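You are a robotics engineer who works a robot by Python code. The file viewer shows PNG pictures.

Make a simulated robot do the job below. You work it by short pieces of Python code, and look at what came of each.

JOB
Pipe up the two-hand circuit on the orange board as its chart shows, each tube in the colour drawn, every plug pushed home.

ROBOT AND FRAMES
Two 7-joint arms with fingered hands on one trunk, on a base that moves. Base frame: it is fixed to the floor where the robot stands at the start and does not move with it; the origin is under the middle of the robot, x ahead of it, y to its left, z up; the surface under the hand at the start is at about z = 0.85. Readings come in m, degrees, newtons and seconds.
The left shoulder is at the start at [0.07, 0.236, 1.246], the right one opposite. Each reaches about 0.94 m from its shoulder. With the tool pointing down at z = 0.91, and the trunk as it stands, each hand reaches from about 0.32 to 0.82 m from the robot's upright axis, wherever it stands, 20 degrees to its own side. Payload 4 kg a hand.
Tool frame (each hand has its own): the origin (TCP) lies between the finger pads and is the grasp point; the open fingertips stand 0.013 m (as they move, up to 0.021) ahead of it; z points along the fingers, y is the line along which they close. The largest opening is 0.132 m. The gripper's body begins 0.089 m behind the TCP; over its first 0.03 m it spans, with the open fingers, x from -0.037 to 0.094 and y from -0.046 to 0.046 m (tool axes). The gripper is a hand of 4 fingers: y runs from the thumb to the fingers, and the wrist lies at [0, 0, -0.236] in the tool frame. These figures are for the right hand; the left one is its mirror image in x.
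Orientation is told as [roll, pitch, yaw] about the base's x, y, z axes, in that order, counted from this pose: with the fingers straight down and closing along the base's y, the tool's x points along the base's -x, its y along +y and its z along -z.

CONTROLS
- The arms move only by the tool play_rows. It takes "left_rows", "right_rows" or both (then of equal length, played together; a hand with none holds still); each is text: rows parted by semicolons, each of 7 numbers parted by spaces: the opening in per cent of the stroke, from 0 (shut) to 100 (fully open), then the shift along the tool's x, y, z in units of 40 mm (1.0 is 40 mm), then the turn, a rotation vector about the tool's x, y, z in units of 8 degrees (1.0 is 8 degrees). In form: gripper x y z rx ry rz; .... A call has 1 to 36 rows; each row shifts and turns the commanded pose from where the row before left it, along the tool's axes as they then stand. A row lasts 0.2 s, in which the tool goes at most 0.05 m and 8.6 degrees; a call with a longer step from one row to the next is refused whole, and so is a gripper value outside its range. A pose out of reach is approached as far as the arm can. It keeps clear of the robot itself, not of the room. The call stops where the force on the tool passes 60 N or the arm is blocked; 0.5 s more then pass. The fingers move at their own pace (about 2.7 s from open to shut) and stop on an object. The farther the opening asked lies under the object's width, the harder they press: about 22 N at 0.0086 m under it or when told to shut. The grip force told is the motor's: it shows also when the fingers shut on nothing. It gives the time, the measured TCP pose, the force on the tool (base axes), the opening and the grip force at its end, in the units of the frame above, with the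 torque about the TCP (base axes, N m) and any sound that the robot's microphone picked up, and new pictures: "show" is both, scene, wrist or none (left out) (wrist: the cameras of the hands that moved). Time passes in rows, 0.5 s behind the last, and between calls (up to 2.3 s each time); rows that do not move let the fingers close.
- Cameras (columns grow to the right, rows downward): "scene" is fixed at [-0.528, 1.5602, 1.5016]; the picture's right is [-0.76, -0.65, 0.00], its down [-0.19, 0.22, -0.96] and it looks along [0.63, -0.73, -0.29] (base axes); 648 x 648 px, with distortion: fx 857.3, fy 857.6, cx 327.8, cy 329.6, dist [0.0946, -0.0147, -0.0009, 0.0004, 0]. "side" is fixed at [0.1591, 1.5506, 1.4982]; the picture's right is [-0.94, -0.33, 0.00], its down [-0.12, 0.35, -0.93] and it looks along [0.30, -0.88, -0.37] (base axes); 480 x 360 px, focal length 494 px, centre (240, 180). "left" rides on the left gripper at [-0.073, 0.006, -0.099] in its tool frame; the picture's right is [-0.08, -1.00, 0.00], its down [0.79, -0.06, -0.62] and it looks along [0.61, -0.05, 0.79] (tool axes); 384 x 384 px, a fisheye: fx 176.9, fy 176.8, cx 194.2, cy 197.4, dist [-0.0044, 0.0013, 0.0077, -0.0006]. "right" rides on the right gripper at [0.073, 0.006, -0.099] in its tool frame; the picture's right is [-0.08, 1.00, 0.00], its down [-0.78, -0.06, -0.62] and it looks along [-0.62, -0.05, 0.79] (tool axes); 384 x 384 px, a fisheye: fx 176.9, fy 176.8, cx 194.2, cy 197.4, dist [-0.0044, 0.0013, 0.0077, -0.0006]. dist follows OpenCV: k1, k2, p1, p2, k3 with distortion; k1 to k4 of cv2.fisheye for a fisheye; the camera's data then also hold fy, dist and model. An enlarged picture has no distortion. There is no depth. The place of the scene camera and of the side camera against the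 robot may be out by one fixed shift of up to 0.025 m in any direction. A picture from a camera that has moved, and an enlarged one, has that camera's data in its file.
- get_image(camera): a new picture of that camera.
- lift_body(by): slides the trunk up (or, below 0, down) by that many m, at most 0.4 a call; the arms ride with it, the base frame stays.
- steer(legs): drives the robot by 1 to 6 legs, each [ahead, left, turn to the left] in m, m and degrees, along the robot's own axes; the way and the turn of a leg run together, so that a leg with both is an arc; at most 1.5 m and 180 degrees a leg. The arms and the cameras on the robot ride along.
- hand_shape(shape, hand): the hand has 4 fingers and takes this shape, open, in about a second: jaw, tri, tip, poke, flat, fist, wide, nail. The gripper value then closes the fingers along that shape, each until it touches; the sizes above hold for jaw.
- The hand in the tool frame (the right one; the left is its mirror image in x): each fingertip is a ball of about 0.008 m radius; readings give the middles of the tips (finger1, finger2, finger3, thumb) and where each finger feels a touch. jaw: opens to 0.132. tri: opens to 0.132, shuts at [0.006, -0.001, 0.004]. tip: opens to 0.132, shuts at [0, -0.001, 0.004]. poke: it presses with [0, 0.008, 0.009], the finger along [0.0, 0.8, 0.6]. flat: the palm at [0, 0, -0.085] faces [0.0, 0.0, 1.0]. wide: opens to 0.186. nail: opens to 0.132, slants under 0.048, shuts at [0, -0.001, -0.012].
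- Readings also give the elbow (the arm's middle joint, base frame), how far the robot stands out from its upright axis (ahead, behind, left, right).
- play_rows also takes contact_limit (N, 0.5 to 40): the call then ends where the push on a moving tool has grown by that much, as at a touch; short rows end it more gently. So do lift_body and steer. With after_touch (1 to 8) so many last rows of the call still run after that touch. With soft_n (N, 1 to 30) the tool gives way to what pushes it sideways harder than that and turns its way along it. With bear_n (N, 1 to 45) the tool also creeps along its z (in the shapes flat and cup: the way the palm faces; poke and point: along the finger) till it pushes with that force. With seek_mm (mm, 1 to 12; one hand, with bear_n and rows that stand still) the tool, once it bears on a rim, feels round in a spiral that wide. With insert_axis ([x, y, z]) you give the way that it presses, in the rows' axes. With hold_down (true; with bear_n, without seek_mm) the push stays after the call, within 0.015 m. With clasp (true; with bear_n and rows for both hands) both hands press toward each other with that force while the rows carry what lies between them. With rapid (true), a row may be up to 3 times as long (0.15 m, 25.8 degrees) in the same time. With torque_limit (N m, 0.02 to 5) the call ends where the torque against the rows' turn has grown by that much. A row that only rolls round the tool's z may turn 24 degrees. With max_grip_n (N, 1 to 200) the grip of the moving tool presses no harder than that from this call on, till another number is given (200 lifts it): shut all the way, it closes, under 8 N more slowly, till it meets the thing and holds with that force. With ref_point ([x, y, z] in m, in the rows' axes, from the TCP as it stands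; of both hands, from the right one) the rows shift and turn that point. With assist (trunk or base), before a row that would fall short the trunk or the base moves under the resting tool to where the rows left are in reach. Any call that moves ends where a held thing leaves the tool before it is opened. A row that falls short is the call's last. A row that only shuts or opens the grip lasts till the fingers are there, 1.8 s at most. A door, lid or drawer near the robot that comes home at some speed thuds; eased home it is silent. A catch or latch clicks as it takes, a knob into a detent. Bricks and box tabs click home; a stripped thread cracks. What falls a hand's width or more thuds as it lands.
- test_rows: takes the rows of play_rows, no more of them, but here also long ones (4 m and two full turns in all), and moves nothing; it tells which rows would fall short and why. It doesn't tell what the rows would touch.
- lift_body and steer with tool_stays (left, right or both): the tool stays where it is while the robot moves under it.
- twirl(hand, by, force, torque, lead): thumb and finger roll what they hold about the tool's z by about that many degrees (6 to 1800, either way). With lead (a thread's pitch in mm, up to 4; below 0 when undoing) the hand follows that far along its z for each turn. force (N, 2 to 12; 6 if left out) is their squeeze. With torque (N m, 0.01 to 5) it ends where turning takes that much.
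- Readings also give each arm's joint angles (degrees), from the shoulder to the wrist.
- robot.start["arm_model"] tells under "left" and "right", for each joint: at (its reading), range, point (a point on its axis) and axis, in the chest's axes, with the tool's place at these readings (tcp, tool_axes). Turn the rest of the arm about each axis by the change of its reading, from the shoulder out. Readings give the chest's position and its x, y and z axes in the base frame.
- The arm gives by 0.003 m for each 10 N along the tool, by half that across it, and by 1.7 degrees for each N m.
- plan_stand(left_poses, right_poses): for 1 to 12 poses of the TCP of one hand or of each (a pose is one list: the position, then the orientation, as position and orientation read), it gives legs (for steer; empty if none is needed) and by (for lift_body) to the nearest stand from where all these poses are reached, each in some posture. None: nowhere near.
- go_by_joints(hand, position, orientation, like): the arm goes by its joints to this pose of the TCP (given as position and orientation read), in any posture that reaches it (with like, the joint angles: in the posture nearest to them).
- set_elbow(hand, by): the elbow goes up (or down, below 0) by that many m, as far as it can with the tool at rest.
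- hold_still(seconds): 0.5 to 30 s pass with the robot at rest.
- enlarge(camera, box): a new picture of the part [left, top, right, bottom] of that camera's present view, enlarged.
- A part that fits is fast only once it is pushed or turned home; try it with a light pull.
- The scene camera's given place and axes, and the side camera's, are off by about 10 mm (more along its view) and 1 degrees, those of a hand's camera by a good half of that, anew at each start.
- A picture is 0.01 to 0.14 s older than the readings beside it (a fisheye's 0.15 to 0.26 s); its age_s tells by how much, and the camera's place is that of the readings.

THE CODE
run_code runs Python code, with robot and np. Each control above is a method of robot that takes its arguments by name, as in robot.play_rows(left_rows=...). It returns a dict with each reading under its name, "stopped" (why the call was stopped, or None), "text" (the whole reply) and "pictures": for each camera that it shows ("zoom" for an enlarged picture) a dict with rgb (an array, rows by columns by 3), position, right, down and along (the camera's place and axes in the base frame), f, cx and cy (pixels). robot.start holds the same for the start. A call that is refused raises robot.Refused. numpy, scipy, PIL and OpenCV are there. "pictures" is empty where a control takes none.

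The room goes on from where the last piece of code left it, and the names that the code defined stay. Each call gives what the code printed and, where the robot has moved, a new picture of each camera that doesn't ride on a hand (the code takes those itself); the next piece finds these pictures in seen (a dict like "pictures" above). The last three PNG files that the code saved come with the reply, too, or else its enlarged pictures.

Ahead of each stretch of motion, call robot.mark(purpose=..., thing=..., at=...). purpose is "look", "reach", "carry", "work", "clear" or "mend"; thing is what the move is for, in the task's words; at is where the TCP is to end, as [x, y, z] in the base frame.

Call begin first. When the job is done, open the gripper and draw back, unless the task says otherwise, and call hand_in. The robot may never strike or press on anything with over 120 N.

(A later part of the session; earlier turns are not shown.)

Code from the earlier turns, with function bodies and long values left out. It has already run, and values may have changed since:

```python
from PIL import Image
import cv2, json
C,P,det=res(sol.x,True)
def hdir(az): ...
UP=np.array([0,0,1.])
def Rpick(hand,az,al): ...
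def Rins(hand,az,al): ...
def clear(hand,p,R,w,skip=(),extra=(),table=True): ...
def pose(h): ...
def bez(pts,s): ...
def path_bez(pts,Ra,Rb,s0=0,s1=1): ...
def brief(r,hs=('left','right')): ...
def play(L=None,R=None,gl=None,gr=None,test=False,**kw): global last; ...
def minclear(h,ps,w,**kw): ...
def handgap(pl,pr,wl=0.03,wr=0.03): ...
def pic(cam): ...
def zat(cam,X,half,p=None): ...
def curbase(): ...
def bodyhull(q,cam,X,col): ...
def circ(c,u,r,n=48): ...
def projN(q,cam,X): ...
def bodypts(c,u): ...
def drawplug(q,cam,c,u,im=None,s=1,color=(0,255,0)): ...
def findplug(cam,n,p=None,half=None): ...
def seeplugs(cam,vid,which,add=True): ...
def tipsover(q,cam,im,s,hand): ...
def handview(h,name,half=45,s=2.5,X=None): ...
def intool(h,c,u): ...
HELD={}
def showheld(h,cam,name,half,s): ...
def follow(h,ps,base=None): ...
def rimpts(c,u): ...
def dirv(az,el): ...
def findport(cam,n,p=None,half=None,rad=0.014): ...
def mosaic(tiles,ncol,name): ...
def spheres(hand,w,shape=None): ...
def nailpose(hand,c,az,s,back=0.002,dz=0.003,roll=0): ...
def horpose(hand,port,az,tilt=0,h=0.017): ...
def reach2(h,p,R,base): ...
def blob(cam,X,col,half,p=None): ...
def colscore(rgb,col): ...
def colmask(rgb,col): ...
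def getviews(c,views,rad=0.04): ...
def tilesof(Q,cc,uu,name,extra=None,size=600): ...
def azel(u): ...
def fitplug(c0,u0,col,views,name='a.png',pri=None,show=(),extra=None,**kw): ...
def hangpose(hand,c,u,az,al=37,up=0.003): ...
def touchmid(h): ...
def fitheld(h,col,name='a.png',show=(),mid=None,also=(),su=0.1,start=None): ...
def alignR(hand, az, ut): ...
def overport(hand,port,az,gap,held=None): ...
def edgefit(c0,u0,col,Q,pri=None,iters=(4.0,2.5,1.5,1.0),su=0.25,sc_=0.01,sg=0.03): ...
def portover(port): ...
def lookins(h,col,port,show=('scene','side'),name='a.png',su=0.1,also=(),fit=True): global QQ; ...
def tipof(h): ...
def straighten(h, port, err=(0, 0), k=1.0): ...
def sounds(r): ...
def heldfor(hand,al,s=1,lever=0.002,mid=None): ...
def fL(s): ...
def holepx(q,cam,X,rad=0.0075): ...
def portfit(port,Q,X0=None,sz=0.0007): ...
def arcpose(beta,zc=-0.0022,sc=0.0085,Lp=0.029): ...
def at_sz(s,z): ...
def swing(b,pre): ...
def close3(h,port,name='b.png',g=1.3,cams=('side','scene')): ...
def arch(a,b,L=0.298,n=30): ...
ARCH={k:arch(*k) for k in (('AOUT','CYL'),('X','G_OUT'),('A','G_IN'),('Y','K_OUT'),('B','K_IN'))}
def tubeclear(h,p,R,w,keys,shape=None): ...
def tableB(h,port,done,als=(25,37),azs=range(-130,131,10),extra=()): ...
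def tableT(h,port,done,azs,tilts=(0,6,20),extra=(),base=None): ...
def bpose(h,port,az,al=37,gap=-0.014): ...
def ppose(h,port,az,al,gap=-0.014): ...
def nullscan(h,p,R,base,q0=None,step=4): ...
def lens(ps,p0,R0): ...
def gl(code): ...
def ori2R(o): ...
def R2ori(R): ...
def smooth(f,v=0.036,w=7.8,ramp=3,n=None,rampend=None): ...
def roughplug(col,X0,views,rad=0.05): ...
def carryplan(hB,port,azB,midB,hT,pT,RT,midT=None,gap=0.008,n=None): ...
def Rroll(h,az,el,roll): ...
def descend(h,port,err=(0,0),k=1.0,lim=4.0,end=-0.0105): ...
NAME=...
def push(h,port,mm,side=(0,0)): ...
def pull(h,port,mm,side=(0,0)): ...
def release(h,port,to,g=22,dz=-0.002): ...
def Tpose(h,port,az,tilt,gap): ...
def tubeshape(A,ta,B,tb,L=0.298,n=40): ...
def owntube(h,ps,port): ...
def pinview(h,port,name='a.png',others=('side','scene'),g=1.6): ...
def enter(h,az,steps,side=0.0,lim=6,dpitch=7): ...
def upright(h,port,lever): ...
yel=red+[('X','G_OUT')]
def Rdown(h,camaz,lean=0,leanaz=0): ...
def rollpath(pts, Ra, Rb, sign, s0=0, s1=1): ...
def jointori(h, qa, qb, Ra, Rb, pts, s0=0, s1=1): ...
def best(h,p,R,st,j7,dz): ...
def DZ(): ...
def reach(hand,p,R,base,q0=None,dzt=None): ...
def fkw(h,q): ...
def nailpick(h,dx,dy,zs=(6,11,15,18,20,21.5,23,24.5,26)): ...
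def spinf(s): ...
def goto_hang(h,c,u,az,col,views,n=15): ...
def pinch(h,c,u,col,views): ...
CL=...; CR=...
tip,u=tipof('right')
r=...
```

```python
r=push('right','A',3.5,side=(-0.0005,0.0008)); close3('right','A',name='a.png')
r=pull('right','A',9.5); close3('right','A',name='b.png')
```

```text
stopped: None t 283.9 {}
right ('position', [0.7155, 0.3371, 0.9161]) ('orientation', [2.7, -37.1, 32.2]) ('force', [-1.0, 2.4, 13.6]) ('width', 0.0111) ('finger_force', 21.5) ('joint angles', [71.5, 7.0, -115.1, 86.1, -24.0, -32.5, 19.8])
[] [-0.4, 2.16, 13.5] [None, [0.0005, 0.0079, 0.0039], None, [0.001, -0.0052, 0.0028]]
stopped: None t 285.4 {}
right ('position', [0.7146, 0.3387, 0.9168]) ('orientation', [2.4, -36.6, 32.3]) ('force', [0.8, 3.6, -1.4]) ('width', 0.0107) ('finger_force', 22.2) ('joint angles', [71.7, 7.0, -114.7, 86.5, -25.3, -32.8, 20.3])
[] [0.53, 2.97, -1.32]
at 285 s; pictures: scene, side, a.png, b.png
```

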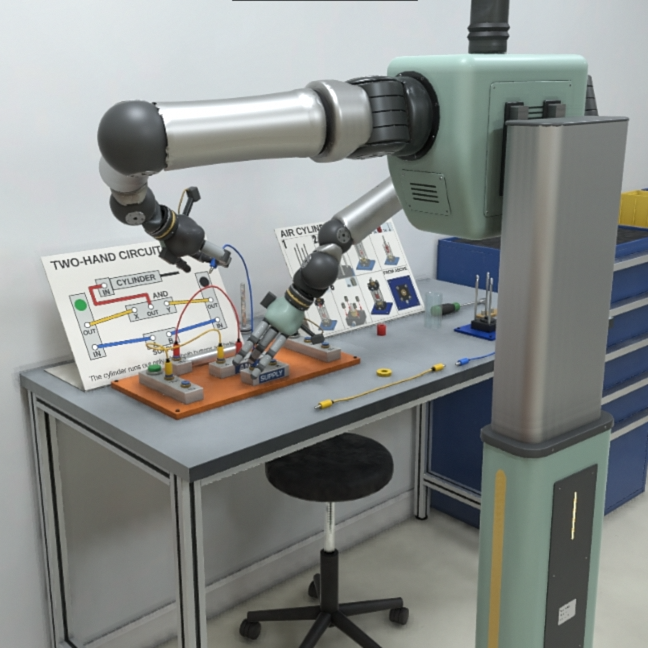

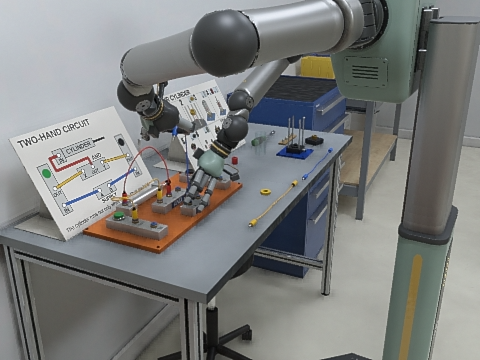

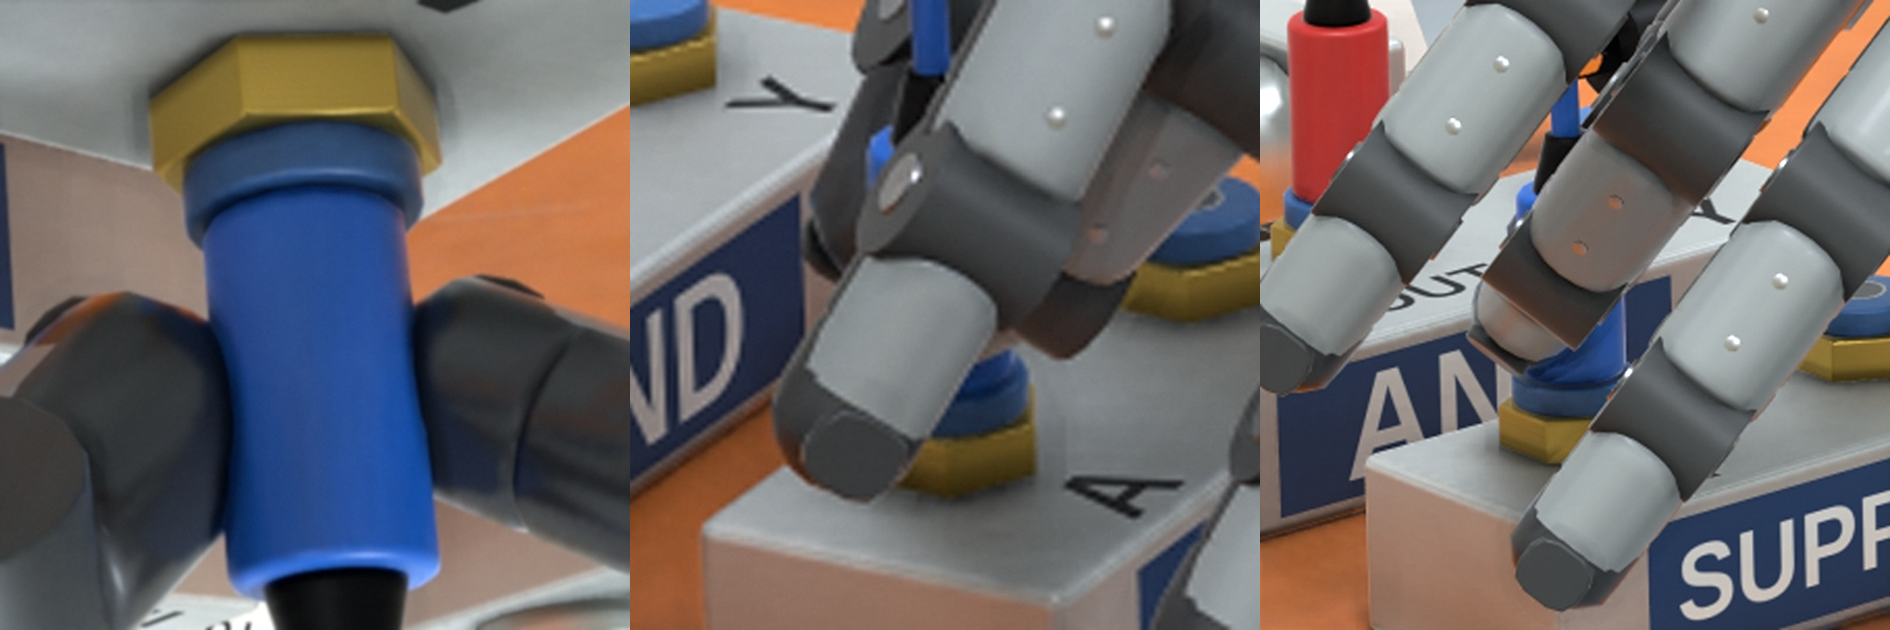

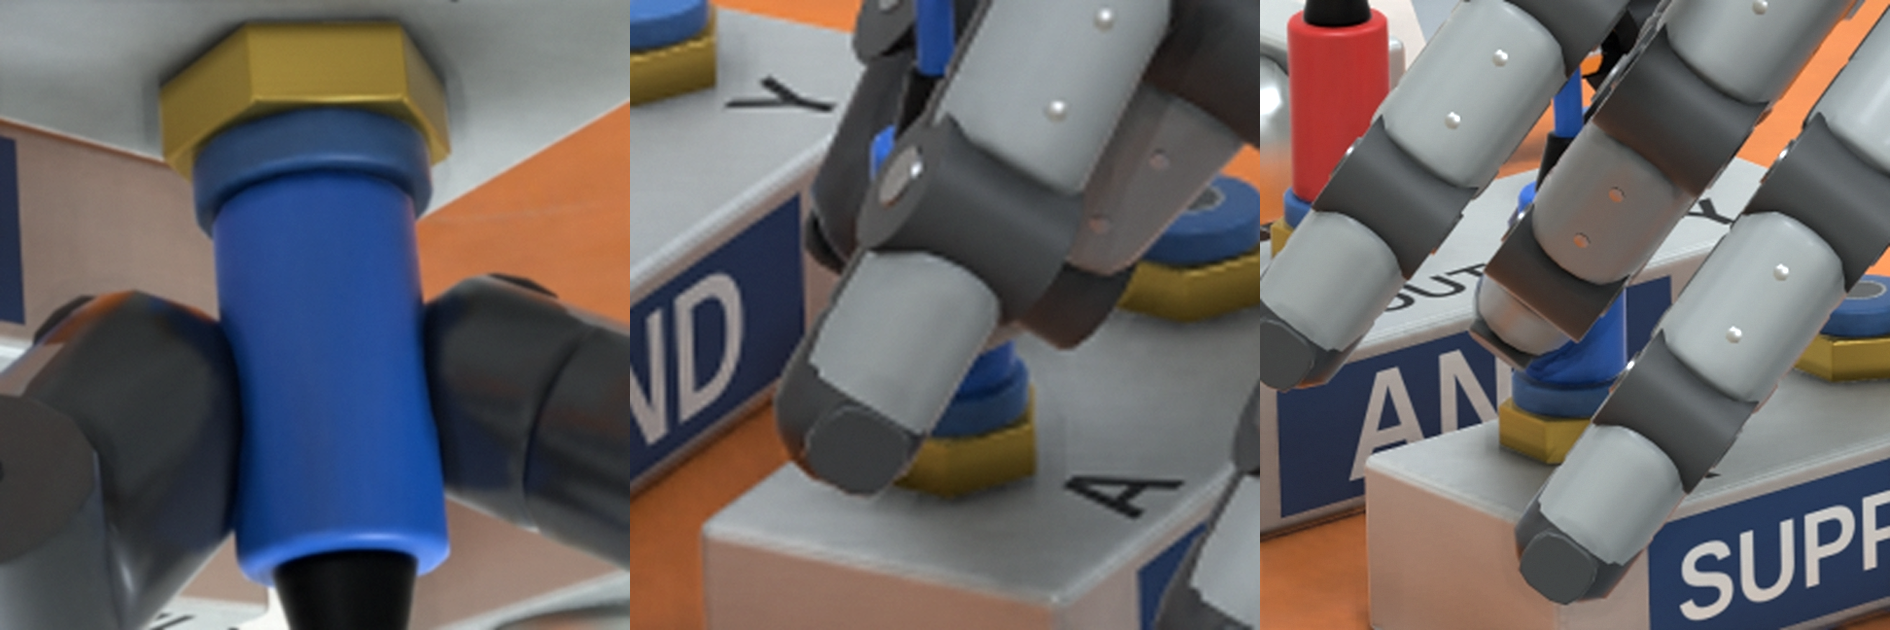

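```python
r=pull('right','A',3.5,side=(0.0,0.0012)); plugged=['AOUT','CYL','X','G_OUT','A']
HELD['left']=heldfor('left',93,s=-1,lever=0.0); c,u,Q=fitheld('left','B',su=0.1,also=('scene',),show=('side',))
pl0,Rl0=pose('left'); pr0,Rr0=pose('right')
pe,Re=Tpose('left','G_IN',-35,6,0.009)
nx=smooth(path_bez([pl0,np.array([0.69,0.51,1.09]),pe+UP*0.06-hdir(-35)*0.03,pe+UP*0.02,pe],Rl0,Re,0,0.85),v=0.022,rampend=4)
print(len(nx),follow('left',nx),minclear('left',nx,0.012),min(tubeclear('left',*x,0.012,yel) for x in nx),owntube('left',nx,'A'))
print([clear('left',*Tpose('left','G_IN',-35,t,g),0.012,skip=('G_IN',)) for t,g in ((6,-0.004),(12,-0.016))])
pwR=np.array([0.585,0.20,0.945]); RwR=Rins('right',58,37)
out=smooth(path_bez([pr0,pr0-Rr0[:,2]*0.06-hdir(35)*0.02,np.array([0.62,0.25,0.97]),pwR],Rr0,RwR,0.2,1),ramp=5); print(len(out),minclear('right',out[1:],0.03),play(R=out,test=True)[:50])
```

```text
stopped: None t 286.9 {}
right ('position', [0.7143, 0.3376, 0.9177]) ('orientation', [2.3, -36.3, 32.4]) ('force', [0.4, 2.6, -7.2]) ('width', 0.0106) ('finger_force', 21.5) ('joint angles', [71.8, 7.1, -114.5, 86.9, -25.7, -33.0, 20.5])
[] [0.95, 2.85, -7.25]
plug [0.6866 0.4595 1.1484] az 88.3 el -52.5 [50, 38, array([-0.088,  0.007])] med 0.04
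held left [ -0.9  -3.9 -12.1] [ 0.998  0.039 -0.04 ] alpha 92.3 skew 2.2
15 ([34, 36, 37, 37, 35, 33, 31, 32, 37, 44, 45, 47, 47, 44, 42], array([-14.,  20.,  12.,  82., -35.,  21., 100.])) (np.float64(26.8), 'G_IN', 'tip', 14) (39, 'X30', 'tip') [40, 41, 42, 44, 46, 47, 48, 49, 49, 49, 50, 50, 51, 51, 52]
[[(np.float64(18.5), 'board', 'back'), (np.float64(20.5), 'table', 'back'), (np.float64(24.0), 'G', 'act')], [(np.float64(12.7), 'G', 'tip'), (np.float64(17.4), 'board', 'back'), (np.float64(18.8), 'table', 'back')]]
11 (np.float64(5.6), 'plugA', 'tip', 0) every row is in reach
right fingertips at the last
at 287 s; pictures: scene, side, a.png
```

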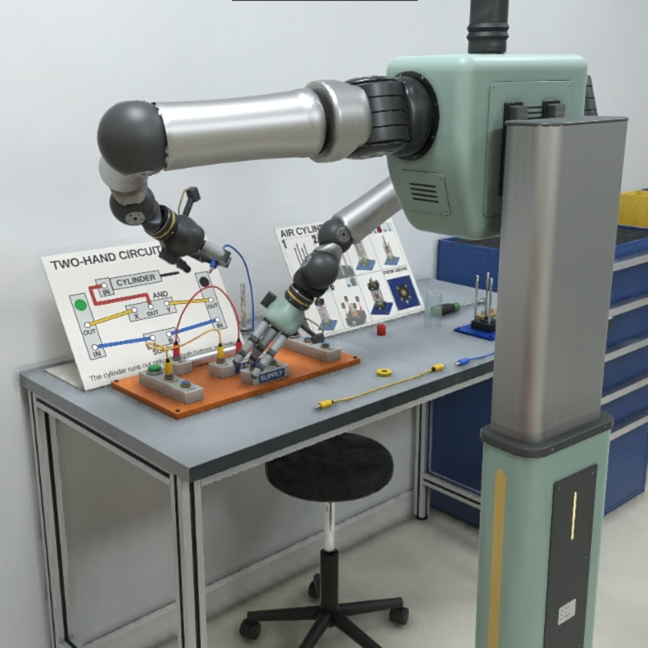

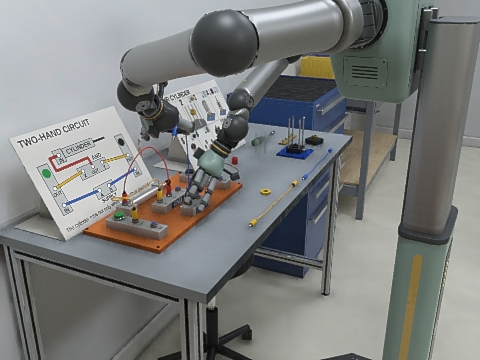

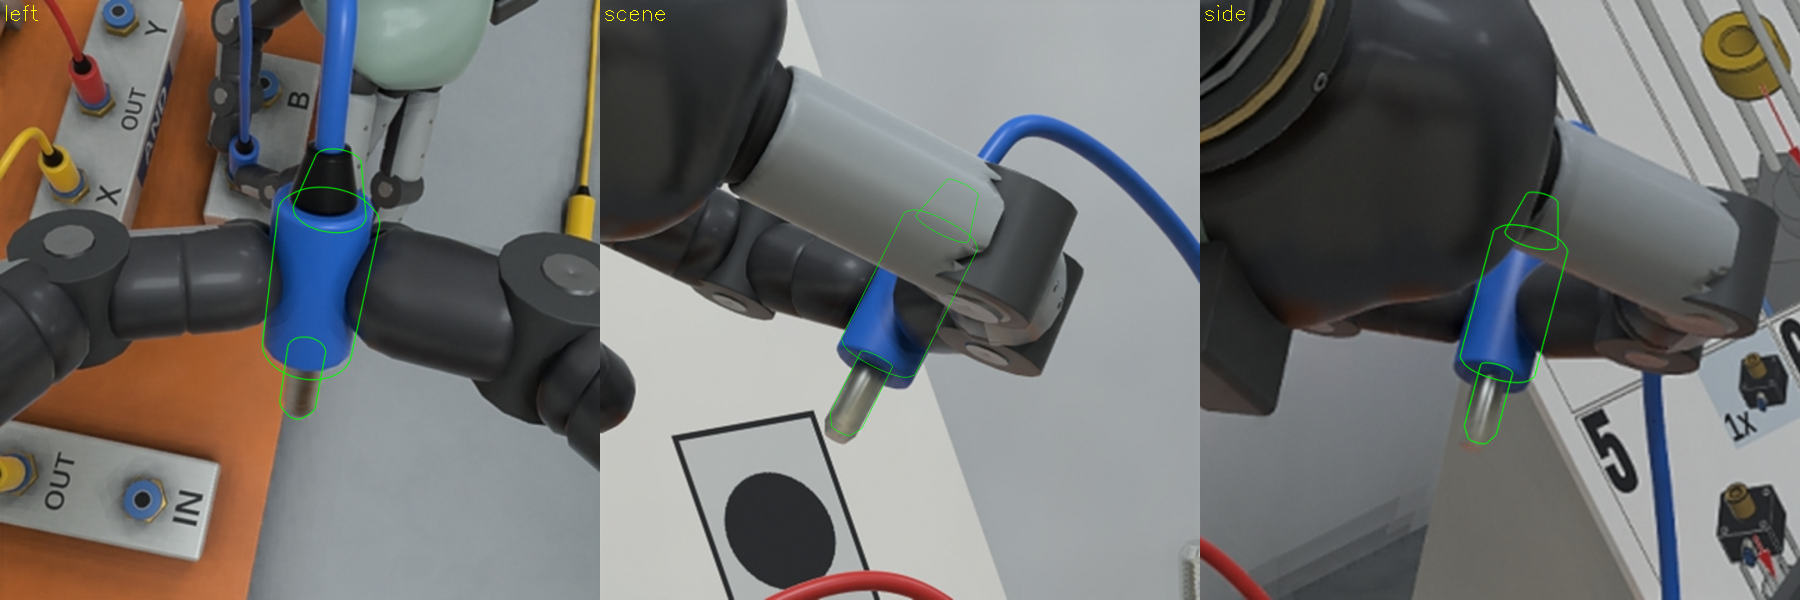

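```python
HELD['left']=(np.array([0.0008,-0.0026,-0.0121]),np.array([0.9985,0.017,-0.052]))
release('right','A',pwR,dz=-0.004)
pl0,Rl0=pose('left'); pr0,Rr0=pose('right')
pe,Re=Tpose('left','G_IN',-35,5,0.008)
nx=[(pl0,Rl0)]*4+smooth(path_bez([pl0,np.array([0.69,0.51,1.09]),pe+UP*0.06-hdir(-35)*0.03,pe+UP*0.02,pe],Rl0,Re,0,0.85),v=0.022,rampend=4); nx+=[nx[-1]]*2
out=smooth(path_bez([pr0,pr0-Rr0[:,2]*0.06-hdir(35)*0.02,np.array([0.62,0.25,0.97]),pwR],Rr0,RwR,0.2,1),ramp=5,n=13); out+=[out[-1]]*(len(nx)-len(out))
tx=play(L=nx,R=out,test=True); print(tx[:60],min(handgap(a,b) for a,b in zip(nx,out))); assert tx.startswith('every')
robot.mark(purpose='carry',thing='blue tube plug to green button IN',at=[float(v) for v in pe])
r=play(L=nx,R=out); brief(r); print(sounds(r),r.get('left_touch'),r['left_elbow'])
pinview('left','G_IN',others=('right',)); c,u=lookins('left','B','G_IN',fit=False,show=('scene','side'),name='b.png')
```

```text
stopped: None t 288.8 {}
right ('position', [0.714, 0.3387, 0.9164]) ('orientation', [2.5, -36.6, 32.4]) ('force', [-0.5, -0.5, -1.0]) ('width', 0.0287) ('finger_force', 0.0) ('joint angles', [71.7, 6.9, -114.5, 86.7, -25.5, -33.0, 20.3])
every row is in reach
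left fingertips at the last pose, as n (150, 'tip', 'back')
stopped: None t 293.1 {}
left ('position', [0.7566, 0.4961, 0.9341]) ('orientation', [-11.0, -84.7, -24.2]) ('force', [-0.4, 0.6, 0.1]) ('width', 0.0079) ('finger_force', 11.9) ('joint angles', [27.0, 55.8, -99.1, 77.8, 60.4, 10.5, 160.8])
right ('position', [0.5841, 0.1985, 0.9445]) ('orientation', [-0.3, -37.0, 57.9]) ('force', [-0.1, -0.4, 0.0]) ('width', 0.0288) ('finger_force', 0.0) ('joint angles', [78.2, 38.0, -125.2, 116.4, -13.0, -23.7, -13.0])
[] [None, [0.0012, 0.0053, -0.0105], None, [0.0002, -0.0079, -0.011]] [0.4213, 0.7556, 1.2272]
model tip px [447. 461.] hole px [435. 534.] px/mm 23.0 tip-port [-0.6  0.5  6.9]
tip-port mm [-0.6  0.5  6.9] lean deg [-6.7  4.7]
at 293 s; pictures: scene, side, a.png, b.png
```

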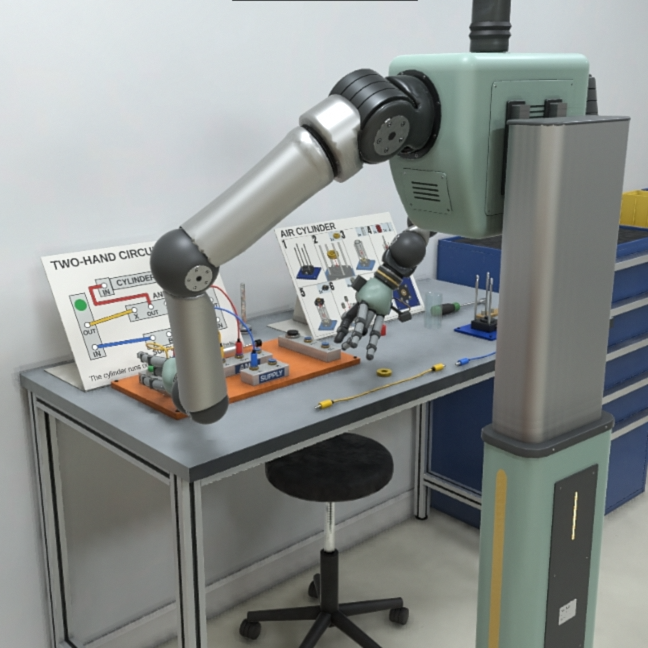

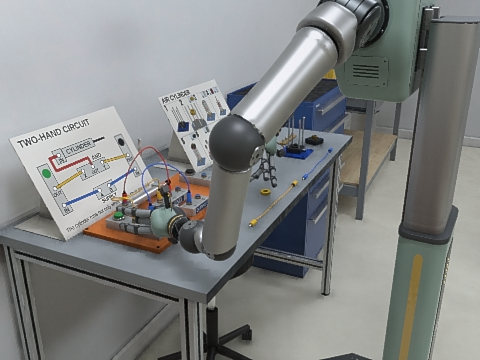

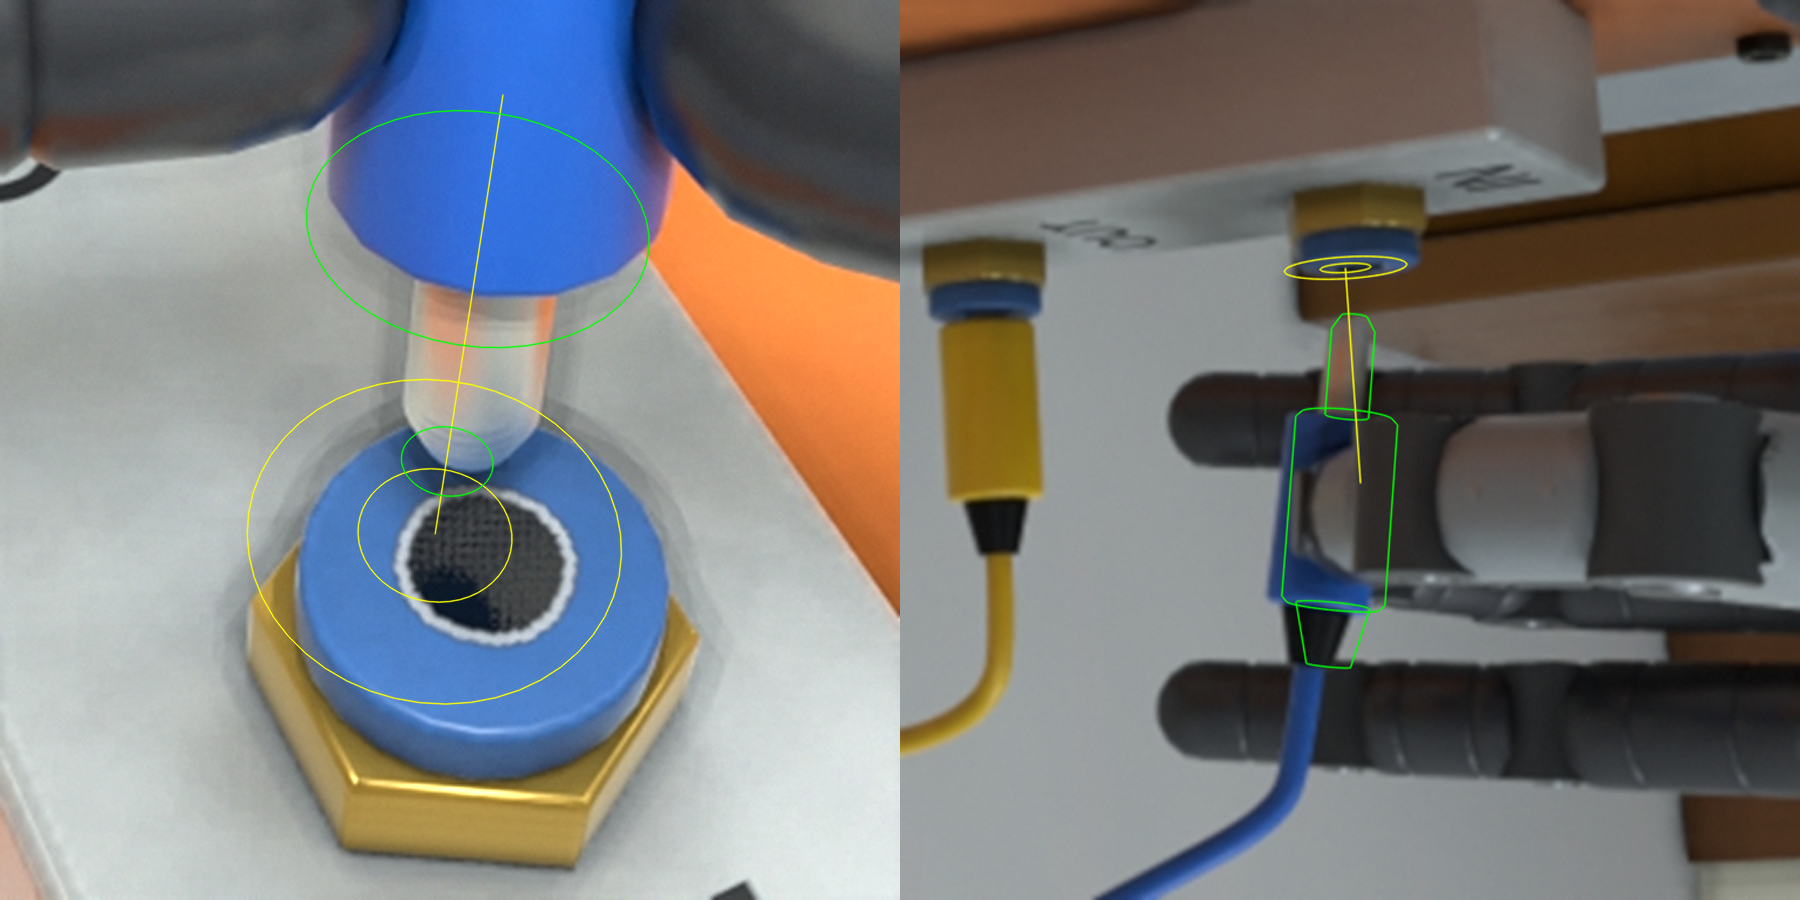

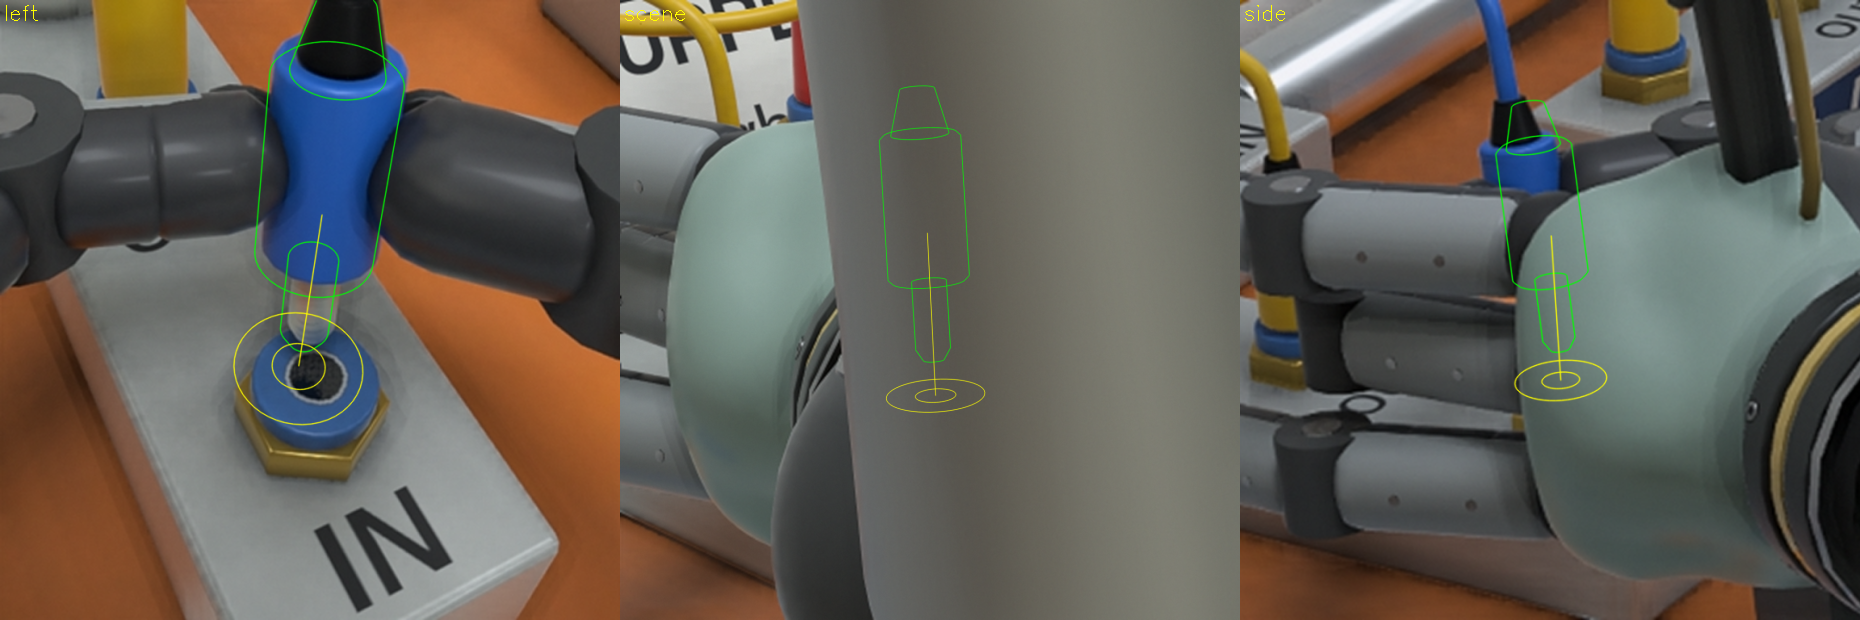

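```python
def settip(h,port,az,fwd,left,z,lean,ll=0):
    fw=hdir(az); lf=np.cross(UP,fw); tip=P[port]+(fwd*fw+left*lf+z*UP)/1000; u=-UP*np.cos(np.radians(lean))-fw*np.sin(np.radians(lean))+lf*np.radians(ll); u/=np.linalg.norm(u)
    HELD[h]=intool(h,tip-u*0.027,u); print(HELD[h]); return tip
def tomouth(h,port,az,tip,fwd=0.7,z=2.5):
    p,R=pose(h); a=p+(P[port]+hdir(az)*fwd/1000+UP*z/1000-tip)
    robot.mark(purpose='work',thing='push plug home into '+NAME[port],at=[float(v) for v in a-UP*0.016])
    r=play(**{h[0].upper():[(p+(a-p)*s,R) for s in (0.35,0.75,1,1,1)]}); brief(r,(h,))
tomouth('left','G_IN',-35,settip('left','G_IN',-35,1.7,1.5,7.7,9.8,-0.5)); pinview('left','G_IN',others=('right',),g=1.3)
```

```text
(array([-0.0002, -0.0009, -0.009 ]), array([ 0.9968,  0.0082, -0.0801]))
stopped: None t 294.2 {}
left ('position', [0.756, 0.4941, 0.9283]) ('orientation', [-10.9, -84.7, -24.3]) ('force', [0.1, 0.0, -0.2]) ('width', 0.0079) ('finger_force', 11.8) ('joint angles', [26.4, 55.0, -98.8, 76.6, 60.7, 10.8, 161.0])
model tip px [456. 460.] hole px [440. 530.] px/mm 22.7 tip-port [ 1.7 -1.7  1.9]
at 294 s; pictures: scene, side, a.png
```

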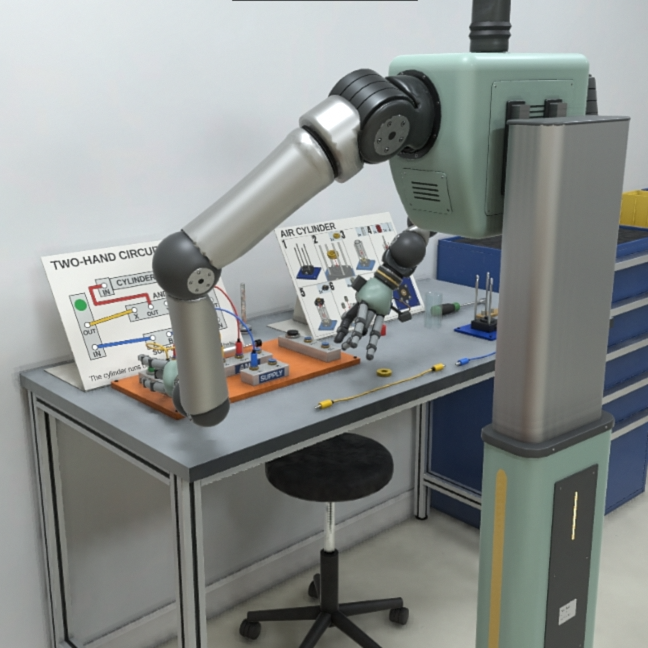

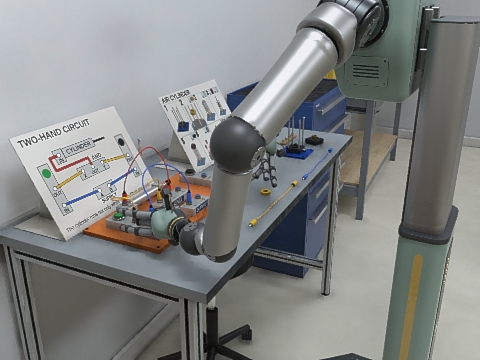

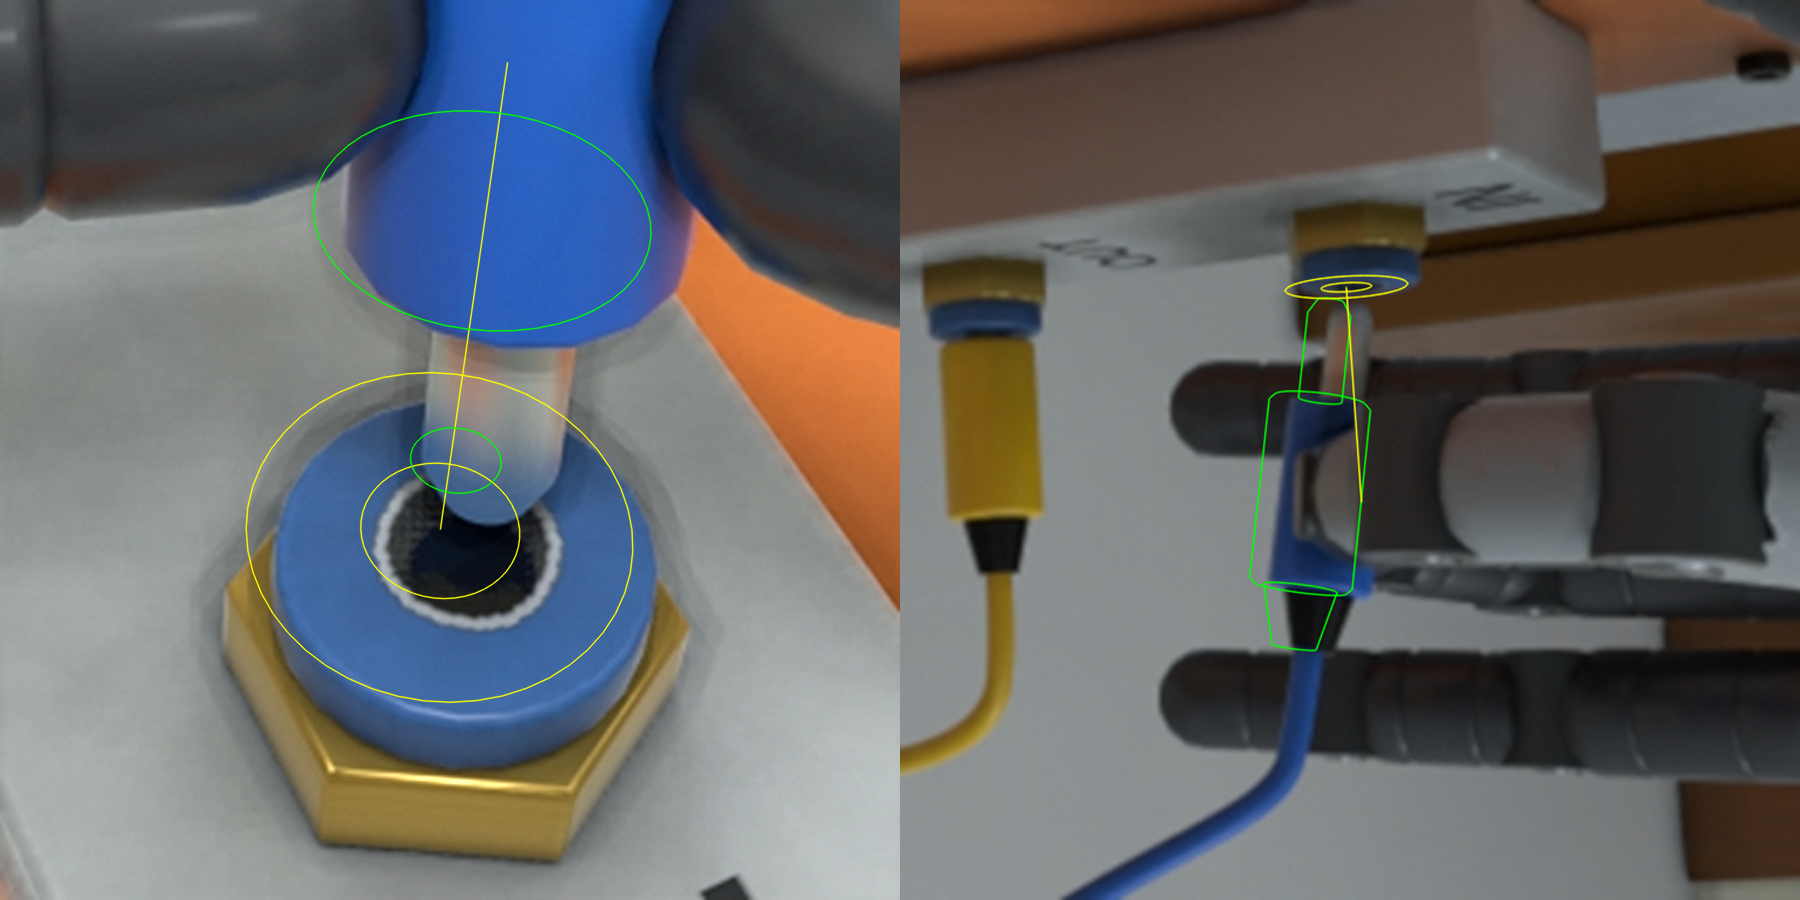

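```python
r=enter('left',-35,[(0.5,1.5),(0.9,3.0),(1.1,4.5),(1.5,6.0),(2.2,7.2),(3.2,8.2),(4.3,9.0),(5.4,9.8),(6.1,10.7),(6.3,11.7)],side=0.0006,dpitch=5)
upright('left','G_IN',0.001); pinview('left','G_IN',others=('right',),g=1.3)
def gapview(ports,cams,name):
    t=[]
    for cam in cams:
        p=pic(cam)
        for port in ports:
            X=P[port]+UP*0.006; hf=max(5,int(round(p['f']*0.016/np.linalg.norm(X-p['position'])))); q=zat(cam,X,hf,p)
            if q is None: t.append(np.zeros((380,380,3),np.uint8)); continue
            im=q['rgb']; H,W=im.shape[:2]; im=cv2.resize(im[:,(W-H)//2:(W+H)//2],(380,380),interpolation=cv2.INTER_CUBIC)
            if q['down'][2]>0: im=im[::-1,::-1]
            im=np.clip(im*1.3,0,255).astype(np.uint8); cv2.putText(im,cam+' '+port,(3,18),0,0.6,(255,255,0),1); t.append(im)
    Image.fromarray(np.vstack([np.hstack(t[i*len(ports):(i+1)*len(ports)]) for i in range(len(cams))])).save(name)
gapview(['G_OUT','X','AOUT','CYL','A'],['right','side'],'b.png')
```

```text
stopped: None t 297.0 {}
left ('position', [0.7522, 0.4974, 0.9207]) ('orientation', [-5.8, -80.3, -29.2]) ('force', [0.9, -1.1, 5.1]) ('width', 0.0079) ('finger_force', 12.1) ('joint angles', [29.2, 57.4, -101.8, 80.2, 57.0, 7.6, 160.1])
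[] [0.73, -0.59, 5.4] [None, [-0.0011, 0.0047, -0.0104], None, [0.0011, -0.0086, -0.0102]]
pitch 9.6
model tip px [437. 541.] hole px [449. 463.] px/mm 22.6 tip-port [ 0.   0.  -6.1]
at 297 s; pictures: scene, side, a.png, b.png
```

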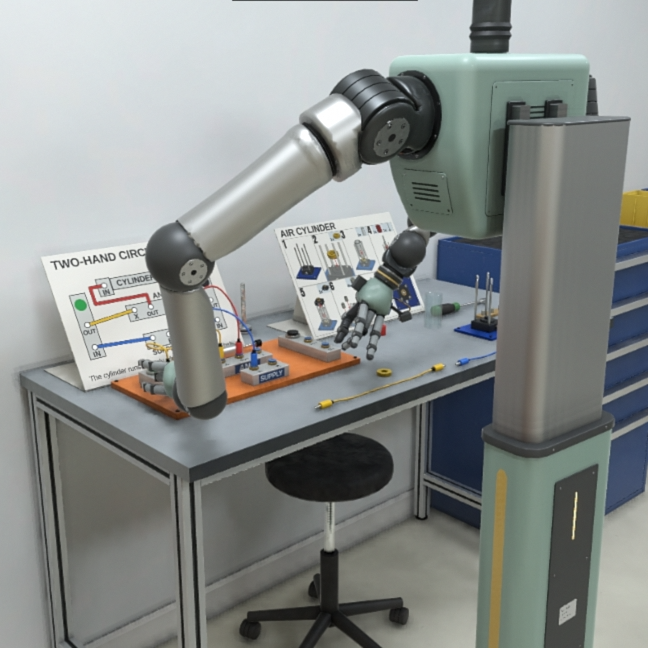

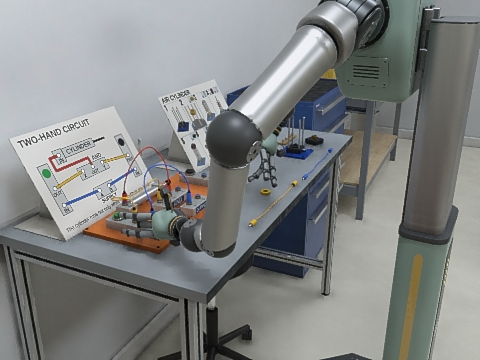

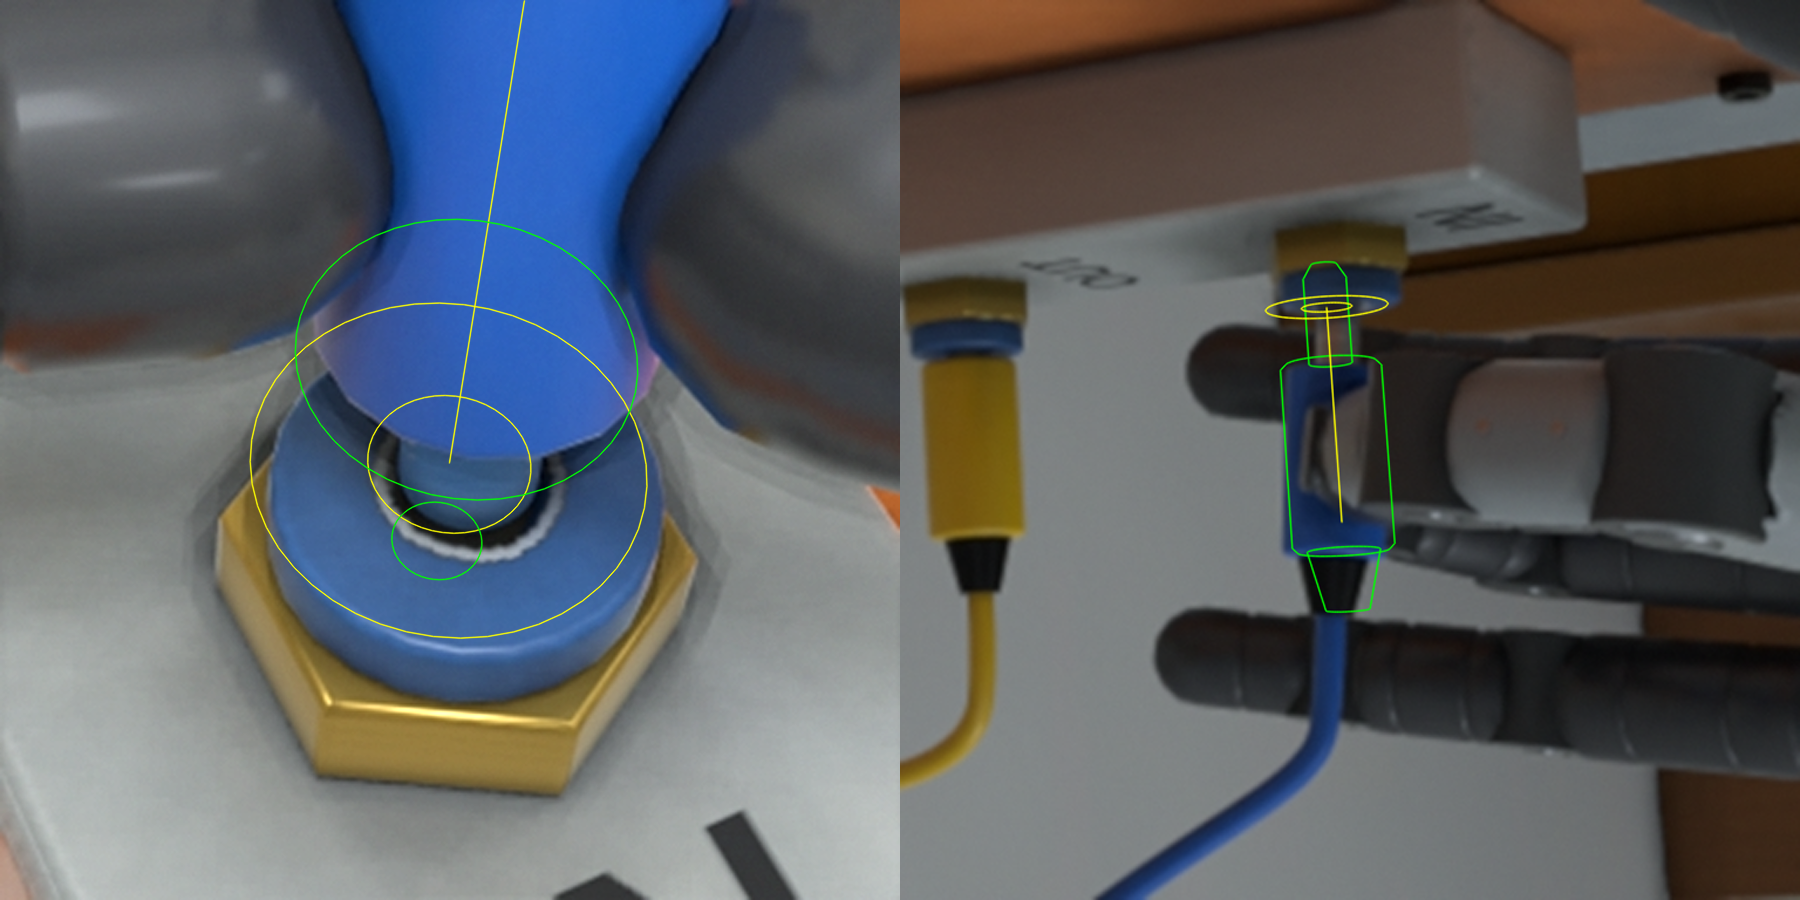

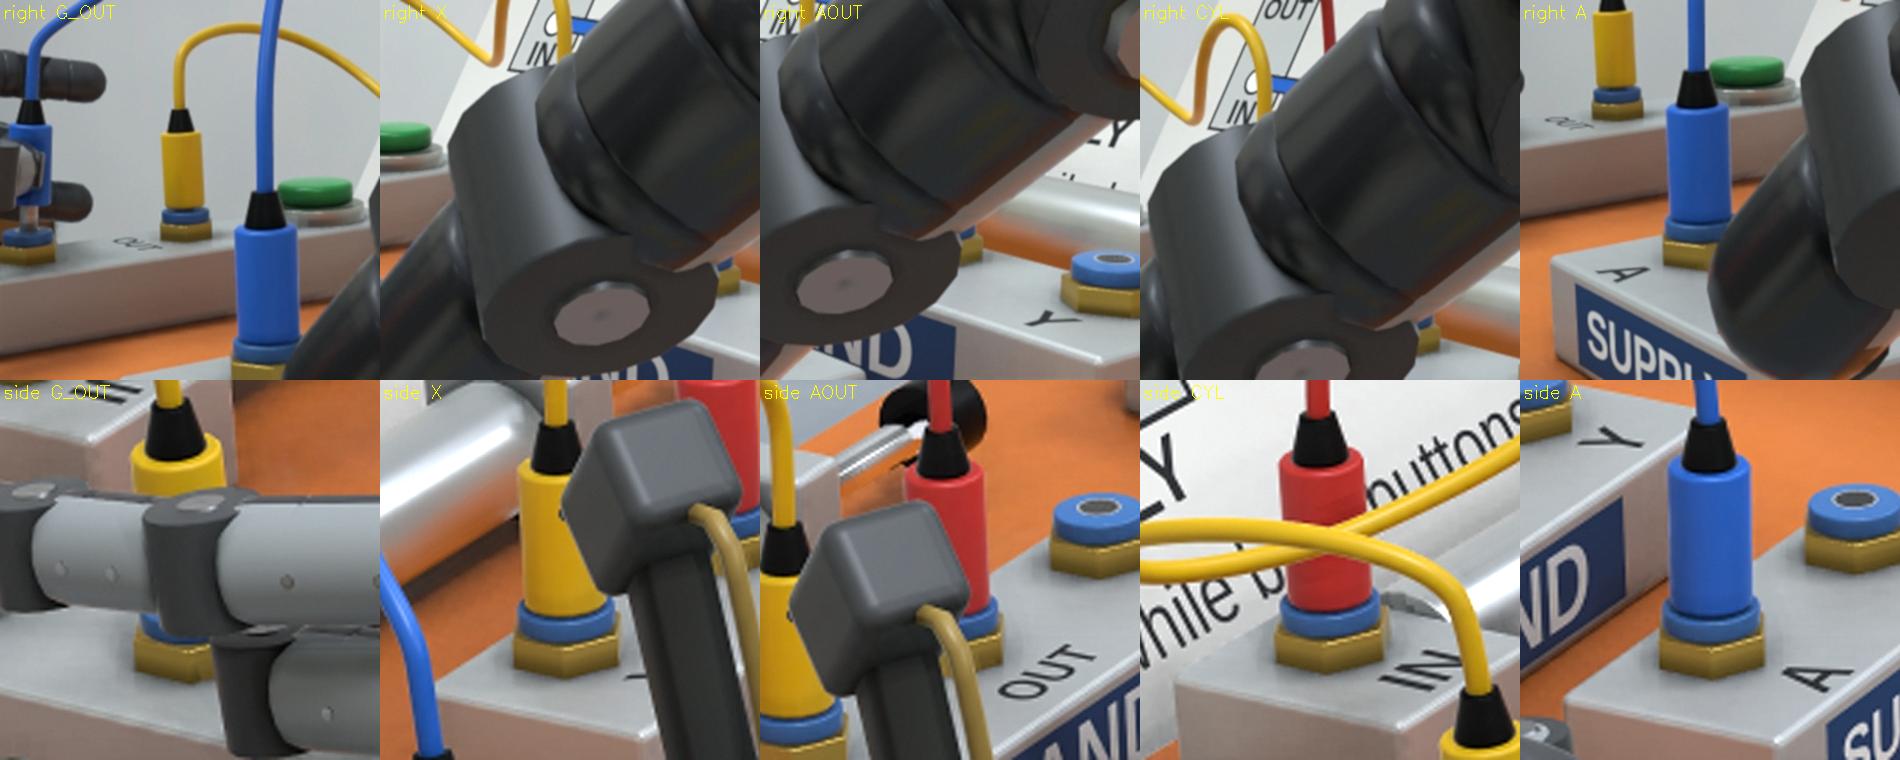

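```python
r=push('left','G_IN',14.5,side=tuple(-hdir(-35)[:2]*0.002)); upright('left','G_IN',0.001); pinview('left','G_IN',others=('right',),g=1.3); print(clear('left',*pose('left'),0.012,skip=('G_IN',)))
```

```text
stopped: None t 299.5 {'heard': 'snap'}
left ('position', [0.7496, 0.4985, 0.9104]) ('orientation', [-5.8, -80.8, -29.2]) ('force', [-0.6, 0.3, 17.0]) ('width', 0.0059) ('finger_force', 22.3) ('joint angles', [27.7, 55.6, -101.0, 77.0, 57.9, 8.6, 161.1])
['heard: snap'] [-0.96, 0.52, 16.56] [None, [0.0007, 0.0061, -0.0082], None, [0.001, -0.0096, -0.009]]
model tip px [437. 609.] hole px [465. 387.] px/mm 22.3 tip-port [  0.    0.  -16.5]
[(np.float64(13.7), 'G', 'act'), (np.float64(16.1), 'table', 'back'), (np.float64(23.0), 'board', 'back')]
at 300 s; pictures: scene, side, a.png
```

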